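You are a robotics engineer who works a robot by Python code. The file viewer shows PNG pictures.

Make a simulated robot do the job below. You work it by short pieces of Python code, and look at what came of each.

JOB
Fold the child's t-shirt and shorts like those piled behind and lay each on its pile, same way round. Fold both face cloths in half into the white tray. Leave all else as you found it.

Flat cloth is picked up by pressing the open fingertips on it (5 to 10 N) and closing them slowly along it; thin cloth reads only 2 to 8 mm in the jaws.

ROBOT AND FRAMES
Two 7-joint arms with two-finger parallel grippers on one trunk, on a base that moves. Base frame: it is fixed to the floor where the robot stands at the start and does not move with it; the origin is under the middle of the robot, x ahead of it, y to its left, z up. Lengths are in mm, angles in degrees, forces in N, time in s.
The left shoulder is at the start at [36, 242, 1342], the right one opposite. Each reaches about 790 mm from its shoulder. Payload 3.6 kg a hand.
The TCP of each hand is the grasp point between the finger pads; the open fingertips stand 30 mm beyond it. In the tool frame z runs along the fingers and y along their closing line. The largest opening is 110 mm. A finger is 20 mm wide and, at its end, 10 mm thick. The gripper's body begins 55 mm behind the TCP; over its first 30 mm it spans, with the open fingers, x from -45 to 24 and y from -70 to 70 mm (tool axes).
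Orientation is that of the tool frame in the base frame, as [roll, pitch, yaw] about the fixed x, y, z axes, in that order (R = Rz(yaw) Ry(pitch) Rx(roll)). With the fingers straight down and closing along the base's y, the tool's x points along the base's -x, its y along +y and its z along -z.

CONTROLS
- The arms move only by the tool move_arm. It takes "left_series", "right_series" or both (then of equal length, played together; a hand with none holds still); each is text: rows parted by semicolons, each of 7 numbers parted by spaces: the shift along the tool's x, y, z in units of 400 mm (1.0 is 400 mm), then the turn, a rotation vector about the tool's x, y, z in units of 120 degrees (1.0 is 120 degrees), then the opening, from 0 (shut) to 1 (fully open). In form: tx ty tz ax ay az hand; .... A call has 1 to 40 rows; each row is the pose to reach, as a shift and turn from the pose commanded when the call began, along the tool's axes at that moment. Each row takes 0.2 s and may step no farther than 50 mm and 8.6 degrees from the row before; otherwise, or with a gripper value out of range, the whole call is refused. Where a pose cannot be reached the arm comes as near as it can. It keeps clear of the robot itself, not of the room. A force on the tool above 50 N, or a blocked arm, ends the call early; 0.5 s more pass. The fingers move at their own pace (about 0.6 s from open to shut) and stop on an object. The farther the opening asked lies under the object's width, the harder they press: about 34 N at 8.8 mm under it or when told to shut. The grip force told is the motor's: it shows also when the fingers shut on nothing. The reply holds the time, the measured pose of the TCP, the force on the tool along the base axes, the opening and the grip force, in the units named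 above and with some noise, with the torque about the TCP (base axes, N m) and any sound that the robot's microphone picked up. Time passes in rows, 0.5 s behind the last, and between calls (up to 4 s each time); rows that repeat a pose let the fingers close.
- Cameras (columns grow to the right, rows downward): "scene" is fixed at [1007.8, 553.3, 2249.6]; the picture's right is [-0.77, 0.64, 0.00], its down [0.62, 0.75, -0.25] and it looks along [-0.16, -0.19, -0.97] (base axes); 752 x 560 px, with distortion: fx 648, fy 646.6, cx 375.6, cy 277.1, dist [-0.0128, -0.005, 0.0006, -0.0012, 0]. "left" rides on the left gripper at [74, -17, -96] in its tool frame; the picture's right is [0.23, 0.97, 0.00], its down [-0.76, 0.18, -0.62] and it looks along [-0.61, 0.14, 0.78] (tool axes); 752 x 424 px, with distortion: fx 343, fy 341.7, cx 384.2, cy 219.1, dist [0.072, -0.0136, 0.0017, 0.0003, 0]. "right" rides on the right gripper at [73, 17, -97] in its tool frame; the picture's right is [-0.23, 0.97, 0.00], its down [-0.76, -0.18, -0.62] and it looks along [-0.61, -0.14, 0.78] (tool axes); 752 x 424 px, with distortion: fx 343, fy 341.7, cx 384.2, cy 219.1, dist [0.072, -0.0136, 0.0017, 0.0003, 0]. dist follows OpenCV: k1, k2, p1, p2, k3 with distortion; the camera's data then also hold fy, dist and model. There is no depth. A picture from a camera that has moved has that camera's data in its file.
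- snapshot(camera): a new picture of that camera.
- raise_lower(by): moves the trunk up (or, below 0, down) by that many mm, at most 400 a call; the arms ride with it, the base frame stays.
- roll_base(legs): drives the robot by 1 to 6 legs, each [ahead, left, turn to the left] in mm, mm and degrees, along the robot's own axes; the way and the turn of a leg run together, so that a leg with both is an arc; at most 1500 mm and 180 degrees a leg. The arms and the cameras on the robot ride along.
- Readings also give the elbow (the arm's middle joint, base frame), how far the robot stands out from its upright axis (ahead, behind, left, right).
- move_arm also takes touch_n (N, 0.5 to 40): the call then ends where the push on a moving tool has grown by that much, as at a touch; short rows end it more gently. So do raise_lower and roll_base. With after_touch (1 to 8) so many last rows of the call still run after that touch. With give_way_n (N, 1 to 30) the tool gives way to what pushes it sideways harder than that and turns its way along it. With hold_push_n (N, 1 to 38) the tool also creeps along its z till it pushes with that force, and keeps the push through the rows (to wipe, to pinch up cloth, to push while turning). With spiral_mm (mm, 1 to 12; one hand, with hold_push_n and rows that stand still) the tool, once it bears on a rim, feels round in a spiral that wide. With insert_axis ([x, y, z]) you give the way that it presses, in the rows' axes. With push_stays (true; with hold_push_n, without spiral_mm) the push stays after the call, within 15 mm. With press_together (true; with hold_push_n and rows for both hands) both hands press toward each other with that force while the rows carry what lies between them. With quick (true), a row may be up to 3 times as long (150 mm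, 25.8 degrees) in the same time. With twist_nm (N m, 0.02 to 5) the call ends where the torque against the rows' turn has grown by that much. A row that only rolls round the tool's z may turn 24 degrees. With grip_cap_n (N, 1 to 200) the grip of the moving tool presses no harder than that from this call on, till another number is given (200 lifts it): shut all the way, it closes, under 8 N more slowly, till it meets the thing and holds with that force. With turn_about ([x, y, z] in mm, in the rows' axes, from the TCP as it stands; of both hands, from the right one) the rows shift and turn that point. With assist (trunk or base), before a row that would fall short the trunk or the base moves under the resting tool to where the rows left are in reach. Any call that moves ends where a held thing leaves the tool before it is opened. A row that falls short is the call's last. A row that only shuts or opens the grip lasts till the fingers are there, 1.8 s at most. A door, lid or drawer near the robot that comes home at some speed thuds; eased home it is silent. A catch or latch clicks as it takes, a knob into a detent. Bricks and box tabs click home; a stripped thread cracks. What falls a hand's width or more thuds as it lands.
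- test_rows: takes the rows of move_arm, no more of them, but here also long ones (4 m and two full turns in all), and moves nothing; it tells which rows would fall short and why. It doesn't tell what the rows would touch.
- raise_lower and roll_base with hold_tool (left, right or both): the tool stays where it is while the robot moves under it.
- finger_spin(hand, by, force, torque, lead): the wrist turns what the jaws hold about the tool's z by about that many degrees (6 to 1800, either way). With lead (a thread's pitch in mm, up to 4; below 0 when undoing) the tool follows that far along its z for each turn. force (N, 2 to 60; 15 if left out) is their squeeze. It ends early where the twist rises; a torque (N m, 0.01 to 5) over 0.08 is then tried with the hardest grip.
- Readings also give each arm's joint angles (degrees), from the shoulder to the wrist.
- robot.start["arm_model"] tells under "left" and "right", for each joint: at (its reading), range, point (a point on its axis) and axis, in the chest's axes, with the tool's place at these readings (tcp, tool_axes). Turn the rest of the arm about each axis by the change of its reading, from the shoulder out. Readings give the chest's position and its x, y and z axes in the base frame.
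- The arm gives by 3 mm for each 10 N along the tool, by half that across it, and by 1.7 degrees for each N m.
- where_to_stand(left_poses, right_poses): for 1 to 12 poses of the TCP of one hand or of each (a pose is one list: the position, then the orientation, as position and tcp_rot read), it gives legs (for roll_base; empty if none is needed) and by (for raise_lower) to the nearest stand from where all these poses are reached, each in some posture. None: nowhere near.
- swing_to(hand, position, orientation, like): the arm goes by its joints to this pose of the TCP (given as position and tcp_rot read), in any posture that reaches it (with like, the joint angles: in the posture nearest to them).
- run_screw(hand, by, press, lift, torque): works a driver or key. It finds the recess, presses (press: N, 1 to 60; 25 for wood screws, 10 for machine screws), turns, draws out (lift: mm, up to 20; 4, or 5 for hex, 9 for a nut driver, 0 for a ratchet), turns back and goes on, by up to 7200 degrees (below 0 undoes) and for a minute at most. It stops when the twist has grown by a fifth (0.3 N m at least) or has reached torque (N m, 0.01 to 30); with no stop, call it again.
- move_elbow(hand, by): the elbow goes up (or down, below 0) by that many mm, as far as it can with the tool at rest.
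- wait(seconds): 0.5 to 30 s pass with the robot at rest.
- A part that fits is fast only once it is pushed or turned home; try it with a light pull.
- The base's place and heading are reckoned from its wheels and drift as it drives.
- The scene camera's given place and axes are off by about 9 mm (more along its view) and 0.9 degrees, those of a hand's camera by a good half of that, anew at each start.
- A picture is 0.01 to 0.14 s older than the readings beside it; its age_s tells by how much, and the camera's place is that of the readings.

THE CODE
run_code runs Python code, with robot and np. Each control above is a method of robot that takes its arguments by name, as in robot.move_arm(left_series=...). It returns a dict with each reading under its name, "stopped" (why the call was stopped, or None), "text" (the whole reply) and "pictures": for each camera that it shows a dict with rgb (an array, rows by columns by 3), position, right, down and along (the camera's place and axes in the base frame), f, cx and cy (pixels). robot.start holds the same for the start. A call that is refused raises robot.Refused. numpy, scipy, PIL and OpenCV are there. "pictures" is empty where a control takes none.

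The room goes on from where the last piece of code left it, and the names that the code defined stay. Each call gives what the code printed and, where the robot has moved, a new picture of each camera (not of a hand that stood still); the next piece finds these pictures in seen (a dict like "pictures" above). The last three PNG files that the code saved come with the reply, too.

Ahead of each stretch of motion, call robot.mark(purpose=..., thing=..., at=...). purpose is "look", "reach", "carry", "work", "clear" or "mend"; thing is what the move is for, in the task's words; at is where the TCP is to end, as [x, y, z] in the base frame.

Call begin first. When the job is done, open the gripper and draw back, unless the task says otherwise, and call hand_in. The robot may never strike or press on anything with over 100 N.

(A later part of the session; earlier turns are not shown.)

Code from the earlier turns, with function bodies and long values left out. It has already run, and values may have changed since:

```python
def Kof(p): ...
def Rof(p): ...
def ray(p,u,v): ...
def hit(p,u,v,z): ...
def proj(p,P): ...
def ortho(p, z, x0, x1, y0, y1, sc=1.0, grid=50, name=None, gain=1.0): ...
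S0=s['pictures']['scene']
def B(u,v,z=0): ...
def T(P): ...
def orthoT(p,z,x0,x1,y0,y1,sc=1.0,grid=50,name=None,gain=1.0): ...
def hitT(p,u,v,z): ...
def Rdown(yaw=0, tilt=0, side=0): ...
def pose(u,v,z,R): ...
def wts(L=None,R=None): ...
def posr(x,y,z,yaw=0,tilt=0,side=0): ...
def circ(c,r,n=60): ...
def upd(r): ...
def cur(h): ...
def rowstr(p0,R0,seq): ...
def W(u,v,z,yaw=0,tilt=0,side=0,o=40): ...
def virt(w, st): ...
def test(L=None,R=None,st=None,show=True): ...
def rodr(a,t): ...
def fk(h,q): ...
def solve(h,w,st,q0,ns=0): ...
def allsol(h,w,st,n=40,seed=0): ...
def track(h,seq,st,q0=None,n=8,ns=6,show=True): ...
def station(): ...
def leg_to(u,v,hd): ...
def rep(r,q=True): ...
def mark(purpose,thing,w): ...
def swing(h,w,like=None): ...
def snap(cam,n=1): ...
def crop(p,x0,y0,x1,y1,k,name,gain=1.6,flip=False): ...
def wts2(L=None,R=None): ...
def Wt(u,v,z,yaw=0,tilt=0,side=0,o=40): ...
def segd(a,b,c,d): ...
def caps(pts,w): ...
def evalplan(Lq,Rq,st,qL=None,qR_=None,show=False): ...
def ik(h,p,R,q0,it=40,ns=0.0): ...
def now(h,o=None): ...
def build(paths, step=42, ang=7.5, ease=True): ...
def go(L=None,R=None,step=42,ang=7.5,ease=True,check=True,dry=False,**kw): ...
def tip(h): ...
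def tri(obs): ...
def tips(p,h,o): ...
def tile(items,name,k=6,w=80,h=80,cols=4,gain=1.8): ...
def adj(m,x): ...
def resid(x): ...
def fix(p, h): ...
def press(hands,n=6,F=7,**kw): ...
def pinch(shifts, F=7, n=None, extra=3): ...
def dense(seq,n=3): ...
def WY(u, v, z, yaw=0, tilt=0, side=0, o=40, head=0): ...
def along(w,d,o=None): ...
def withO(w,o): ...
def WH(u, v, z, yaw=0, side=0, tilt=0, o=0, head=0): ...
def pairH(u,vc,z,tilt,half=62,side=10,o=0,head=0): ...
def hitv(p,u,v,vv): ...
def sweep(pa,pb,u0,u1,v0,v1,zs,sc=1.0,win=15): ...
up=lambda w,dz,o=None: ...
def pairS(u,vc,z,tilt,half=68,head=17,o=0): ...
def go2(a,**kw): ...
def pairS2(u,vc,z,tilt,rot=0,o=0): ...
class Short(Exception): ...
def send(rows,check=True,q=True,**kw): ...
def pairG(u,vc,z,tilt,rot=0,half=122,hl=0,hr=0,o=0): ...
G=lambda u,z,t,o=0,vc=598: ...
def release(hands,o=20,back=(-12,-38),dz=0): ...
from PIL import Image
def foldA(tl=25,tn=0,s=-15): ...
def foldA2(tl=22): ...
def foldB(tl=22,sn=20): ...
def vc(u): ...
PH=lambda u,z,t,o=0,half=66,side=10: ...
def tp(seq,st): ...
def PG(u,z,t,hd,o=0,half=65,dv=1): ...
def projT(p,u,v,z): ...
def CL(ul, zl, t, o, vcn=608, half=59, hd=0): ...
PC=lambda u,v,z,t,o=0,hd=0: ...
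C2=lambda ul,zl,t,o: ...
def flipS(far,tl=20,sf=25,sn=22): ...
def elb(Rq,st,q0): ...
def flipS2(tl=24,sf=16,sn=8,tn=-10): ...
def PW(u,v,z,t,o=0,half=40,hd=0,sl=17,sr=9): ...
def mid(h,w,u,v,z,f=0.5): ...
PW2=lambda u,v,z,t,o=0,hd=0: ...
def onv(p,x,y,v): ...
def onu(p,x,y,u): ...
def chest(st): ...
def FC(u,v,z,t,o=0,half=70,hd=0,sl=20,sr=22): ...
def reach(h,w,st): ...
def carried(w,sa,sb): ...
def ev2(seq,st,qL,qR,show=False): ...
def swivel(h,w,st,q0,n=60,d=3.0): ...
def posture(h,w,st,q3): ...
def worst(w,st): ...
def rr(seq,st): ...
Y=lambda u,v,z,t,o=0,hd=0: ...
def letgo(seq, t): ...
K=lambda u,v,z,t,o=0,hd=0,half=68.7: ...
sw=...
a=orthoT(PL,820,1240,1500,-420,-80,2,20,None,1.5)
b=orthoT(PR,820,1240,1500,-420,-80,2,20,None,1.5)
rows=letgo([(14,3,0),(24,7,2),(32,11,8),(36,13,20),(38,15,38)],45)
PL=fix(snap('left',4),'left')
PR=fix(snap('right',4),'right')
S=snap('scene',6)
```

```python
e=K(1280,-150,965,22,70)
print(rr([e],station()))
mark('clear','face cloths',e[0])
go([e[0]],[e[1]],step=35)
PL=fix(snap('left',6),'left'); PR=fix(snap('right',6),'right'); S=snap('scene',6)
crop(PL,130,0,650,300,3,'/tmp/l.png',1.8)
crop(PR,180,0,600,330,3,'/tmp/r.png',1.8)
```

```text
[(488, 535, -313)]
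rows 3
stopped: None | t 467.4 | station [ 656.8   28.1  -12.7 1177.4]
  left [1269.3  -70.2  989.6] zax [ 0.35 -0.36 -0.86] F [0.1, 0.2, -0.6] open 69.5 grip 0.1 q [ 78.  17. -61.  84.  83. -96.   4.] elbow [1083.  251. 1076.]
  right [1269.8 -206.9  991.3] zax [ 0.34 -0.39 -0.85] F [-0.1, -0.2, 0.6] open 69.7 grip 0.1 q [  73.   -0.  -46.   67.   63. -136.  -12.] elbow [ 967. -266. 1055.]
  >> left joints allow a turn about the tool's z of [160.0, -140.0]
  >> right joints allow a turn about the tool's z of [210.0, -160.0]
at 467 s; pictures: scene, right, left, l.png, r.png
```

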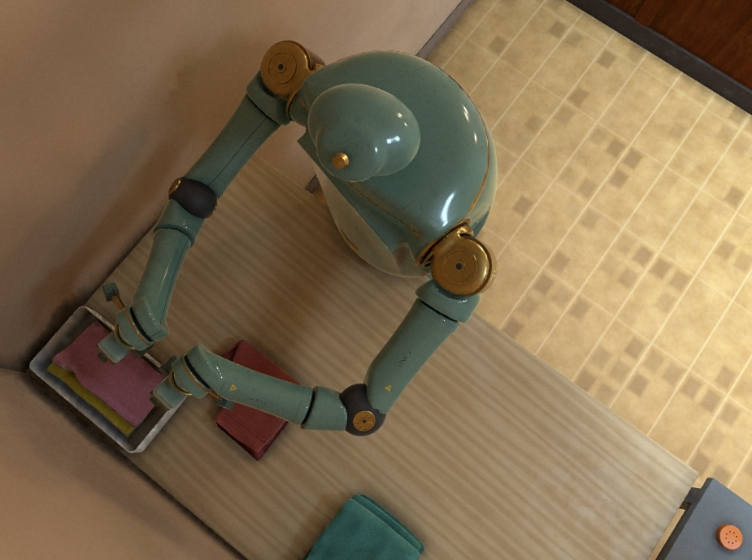

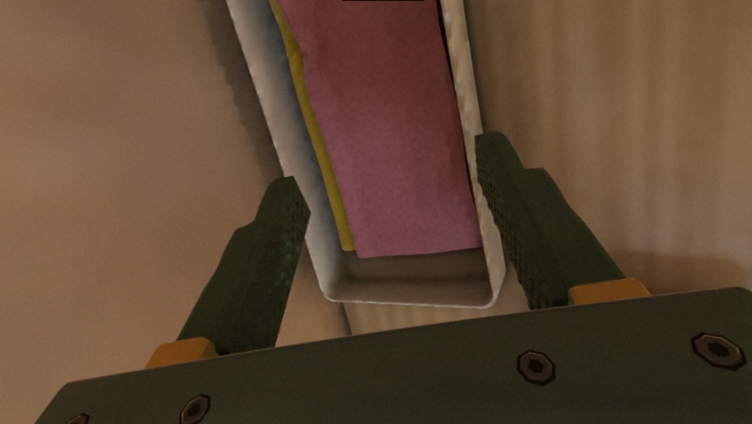

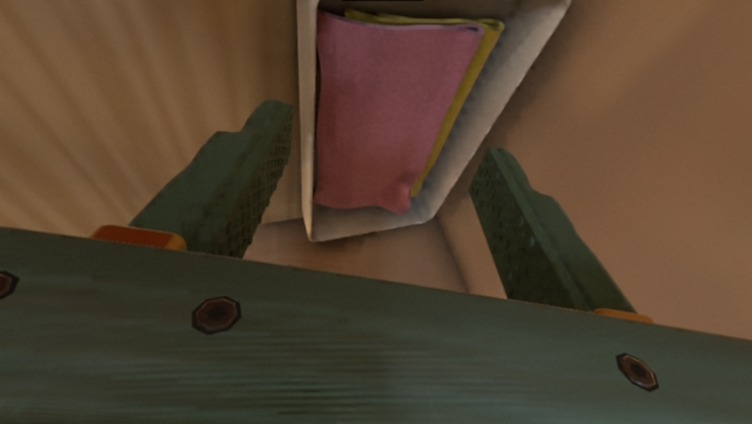

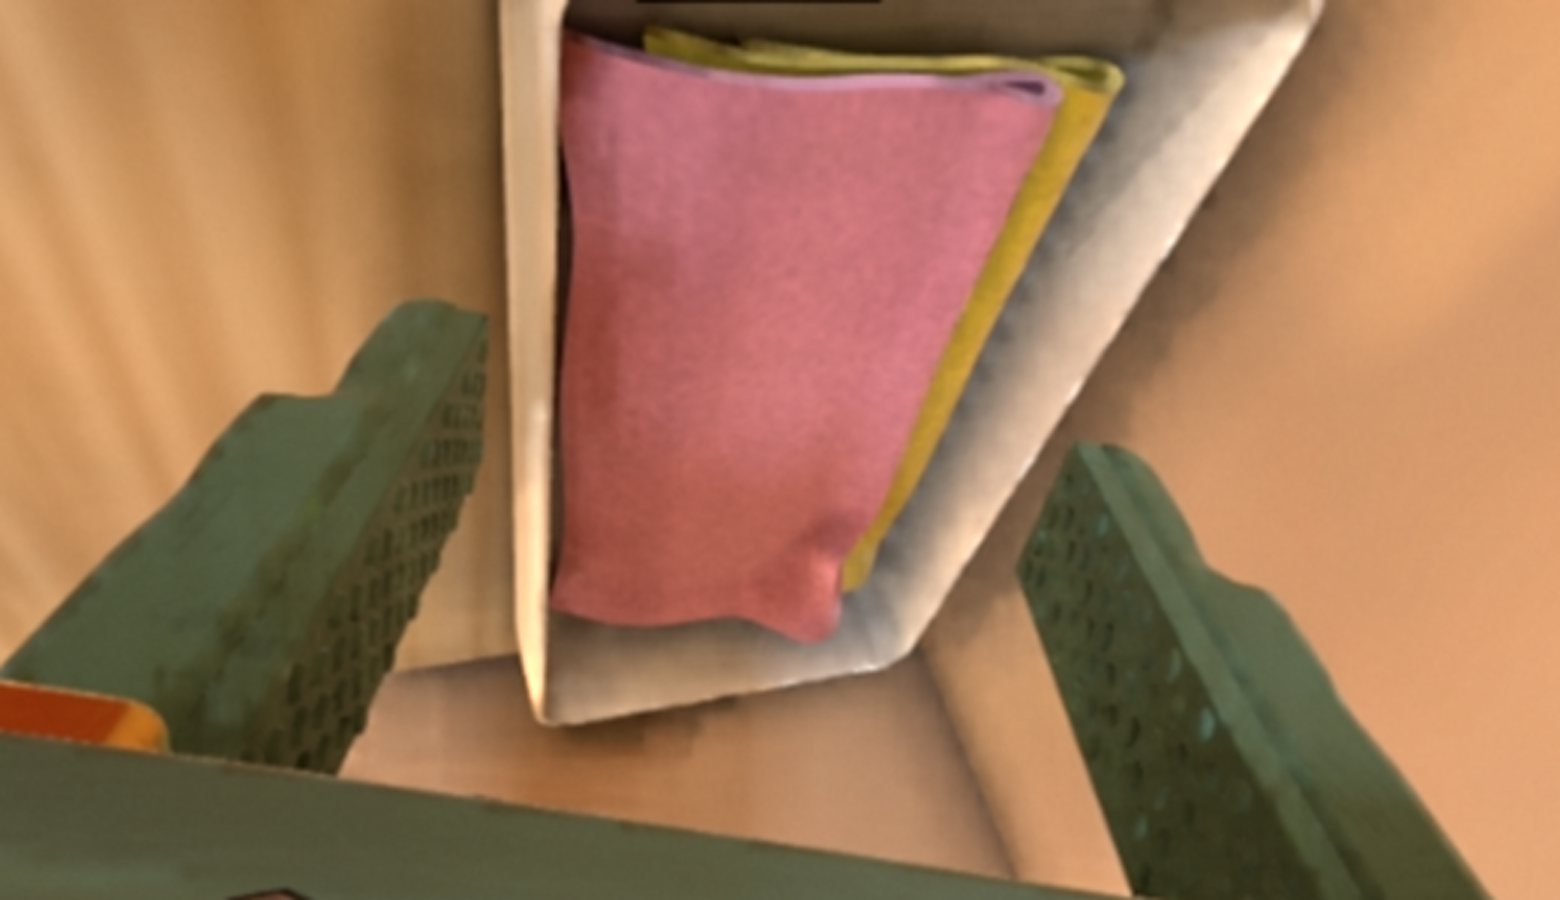

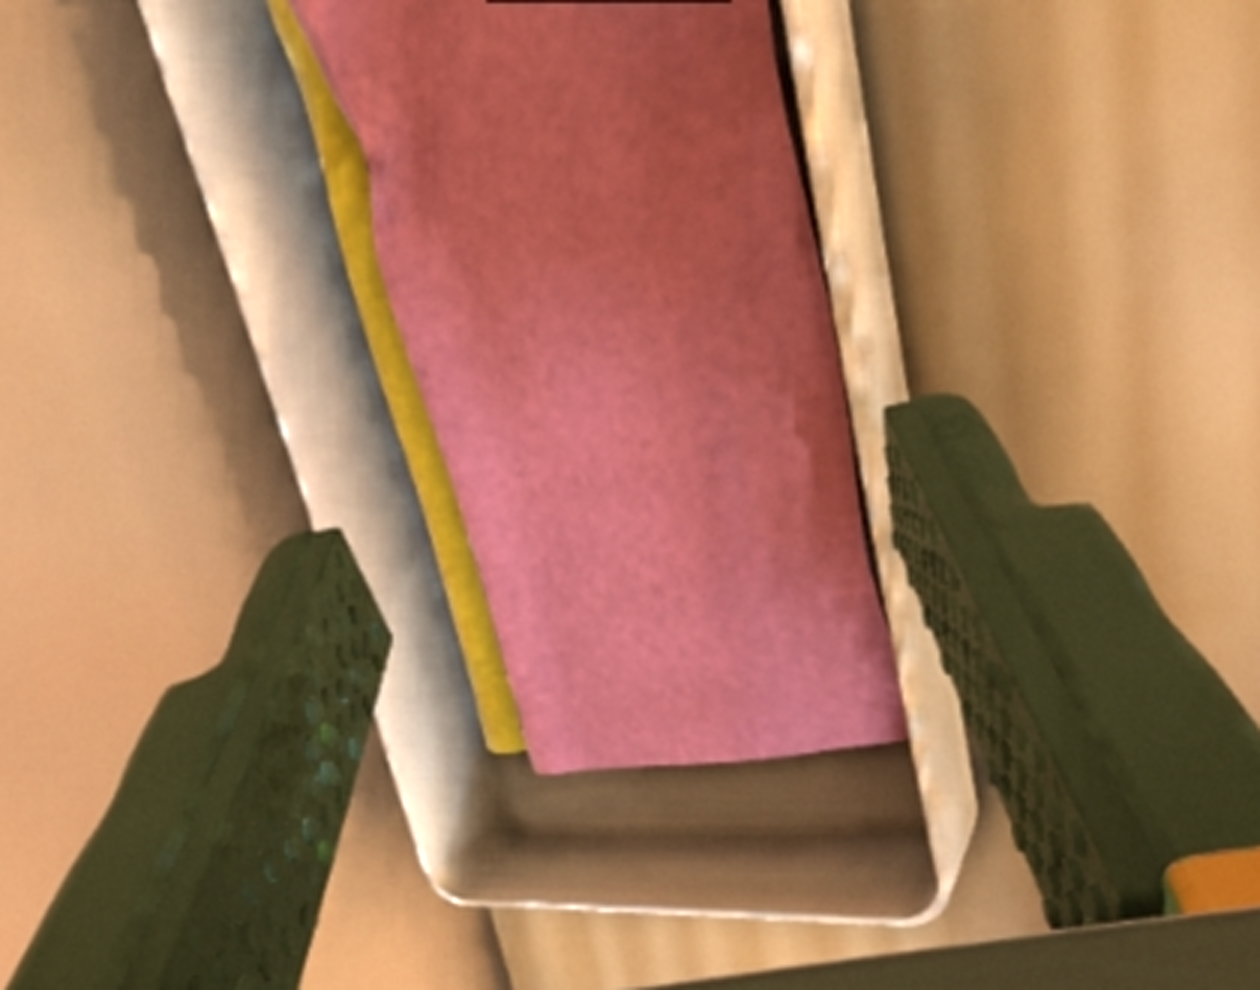

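```python
PL=fix(snap('left',12),'left')
crop(PL,300,0,520,60,7,'/tmp/l.png',2.0)
S=snap('scene',12)
orthoT(S,815,1240,1460,-440,-80,4,20,'/tmp/s.png',1.6)
orthoT(PL,810,1260,1460,-220,-80,6,10,'/tmp/o.png',2.0)
```

```text
at 467 s; pictures: l.png, s.png, o.png
```

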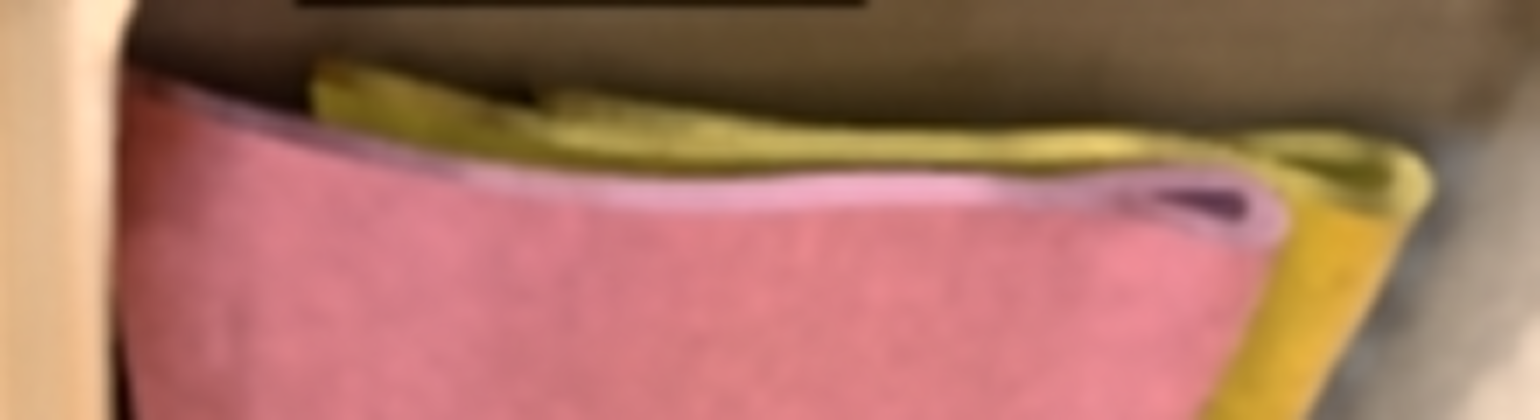

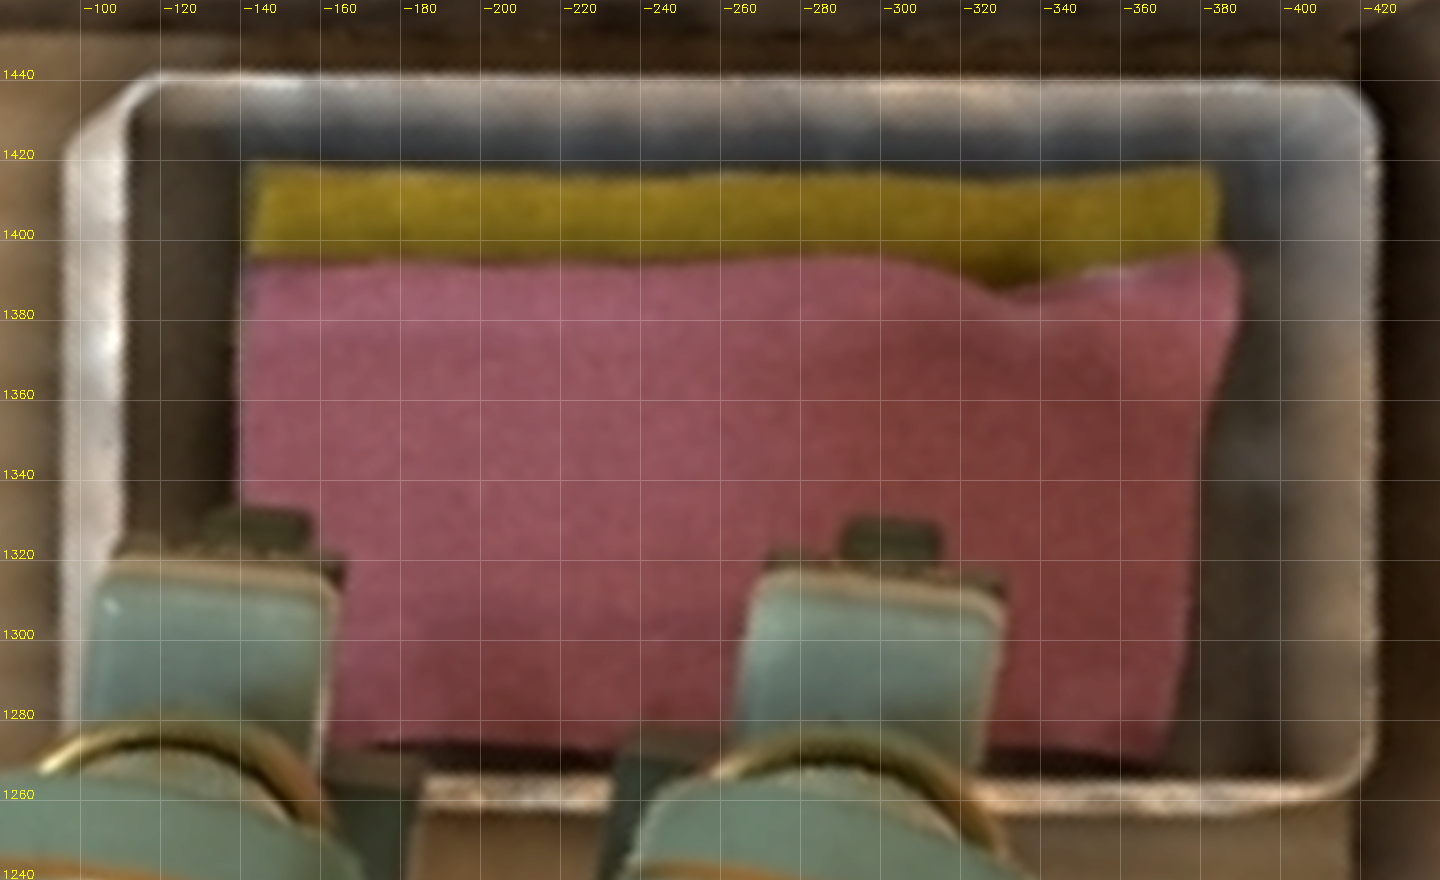

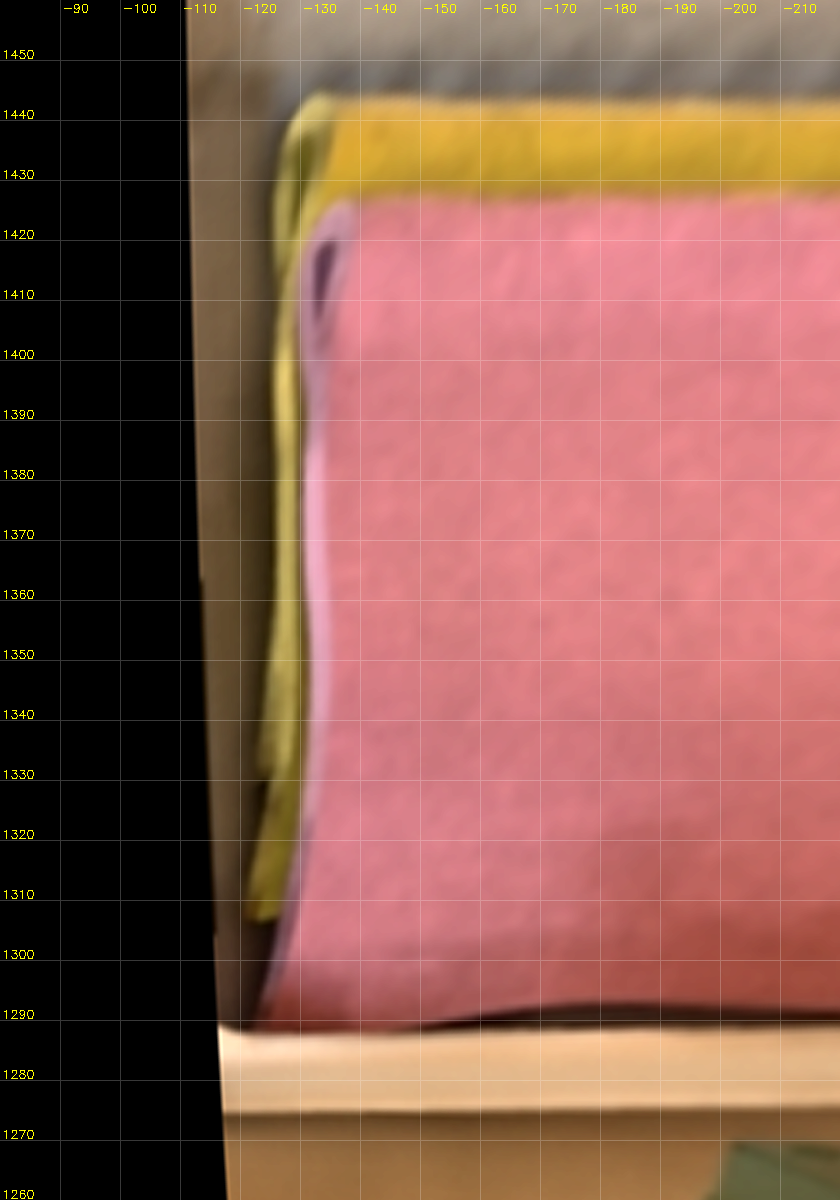

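```python
E=(330,110,-6,1177)
c=carried(now('left'),station(),E)
mark('clear','folded laundry',c)
r=rep(robot.roll_base(legs=[leg_to(*E[:3])]))
S=snap('scene',10)
a=orthoT(S0,830,1020,1480,-450,900,1.1,50,None,1.25); b=orthoT(S,830,1020,1480,-450,900,1.1,50,None,1.25)
Image.fromarray(np.vstack([a,b])).save('/tmp/o.png')
crop(S,0,0,752,560,2,'/tmp/s.png',1.15)
```

```text
stopped: None | t 469.9 | station [ 338.1  109.4   -6.  1177.3]
  left [955.1  83.1 990.3] zax [ 0.39 -0.32 -0.86] F [0.2, 0.2, -0.4] open 69.5 grip 0.0 q [ 78.  17. -61.  84.  83. -96.   4.] elbow [ 733.  380. 1076.]
  right [971.4 -51.8 991.9] zax [ 0.39 -0.35 -0.86] F [-0.2, 0.1, 0.3] open 69.7 grip 0.1 q [  73.   -0.  -46.   67.   63. -136.  -12.] elbow [ 678. -146. 1056.]
at 470 s; pictures: scene, right, left, o.png, s.png
```

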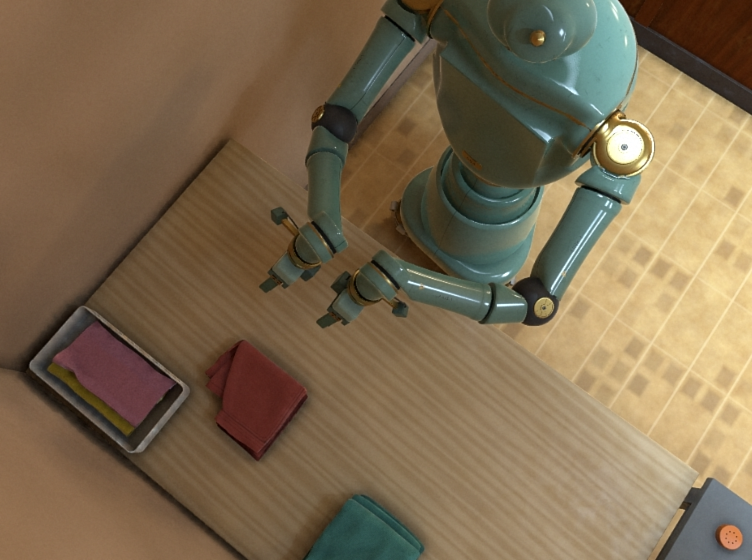

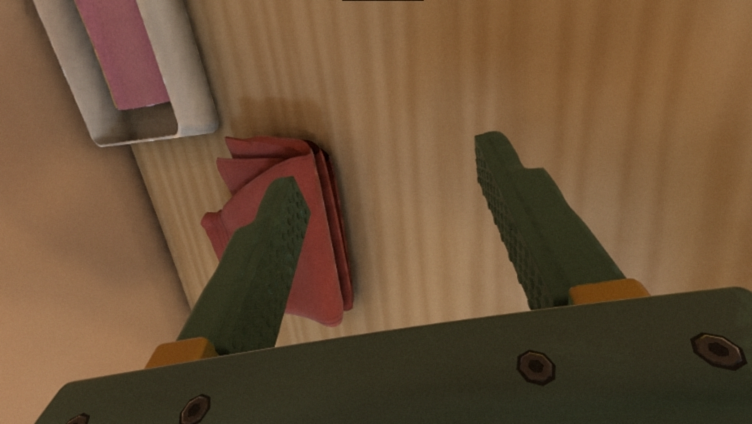

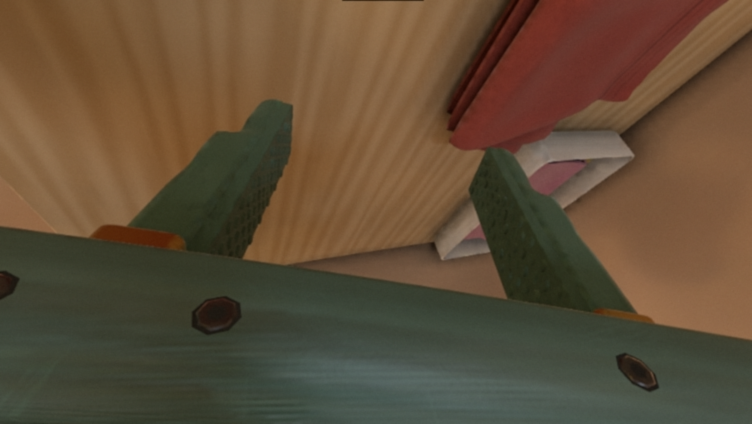

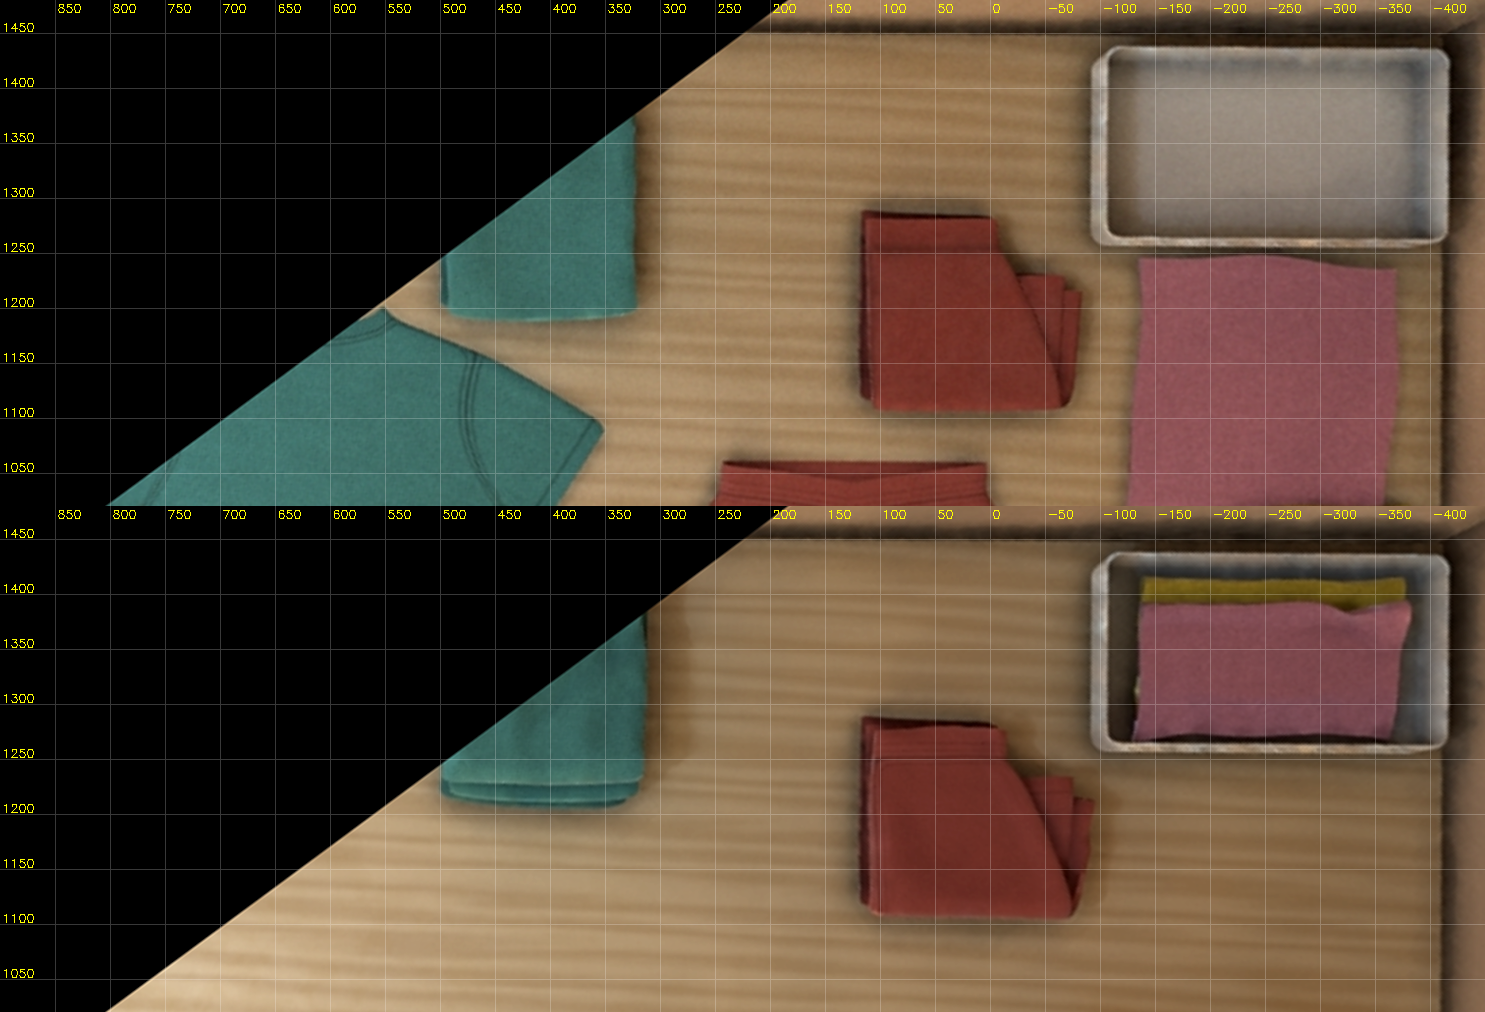

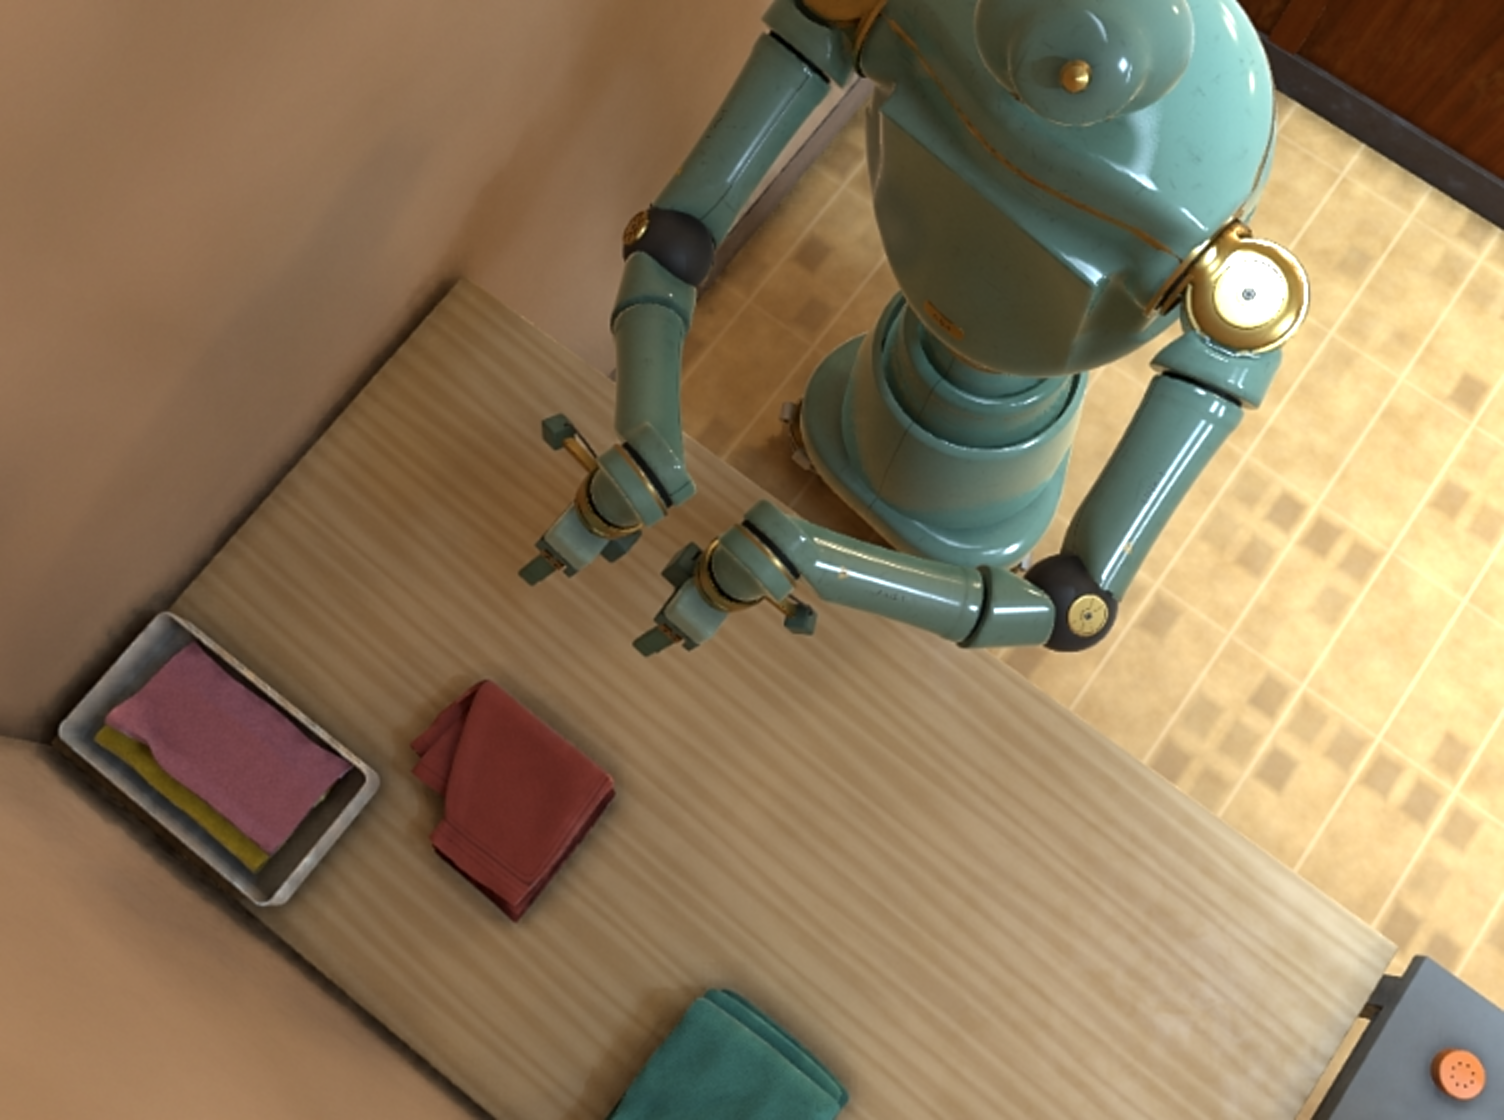

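Request:
hand_in()

```text
Handed in.
```

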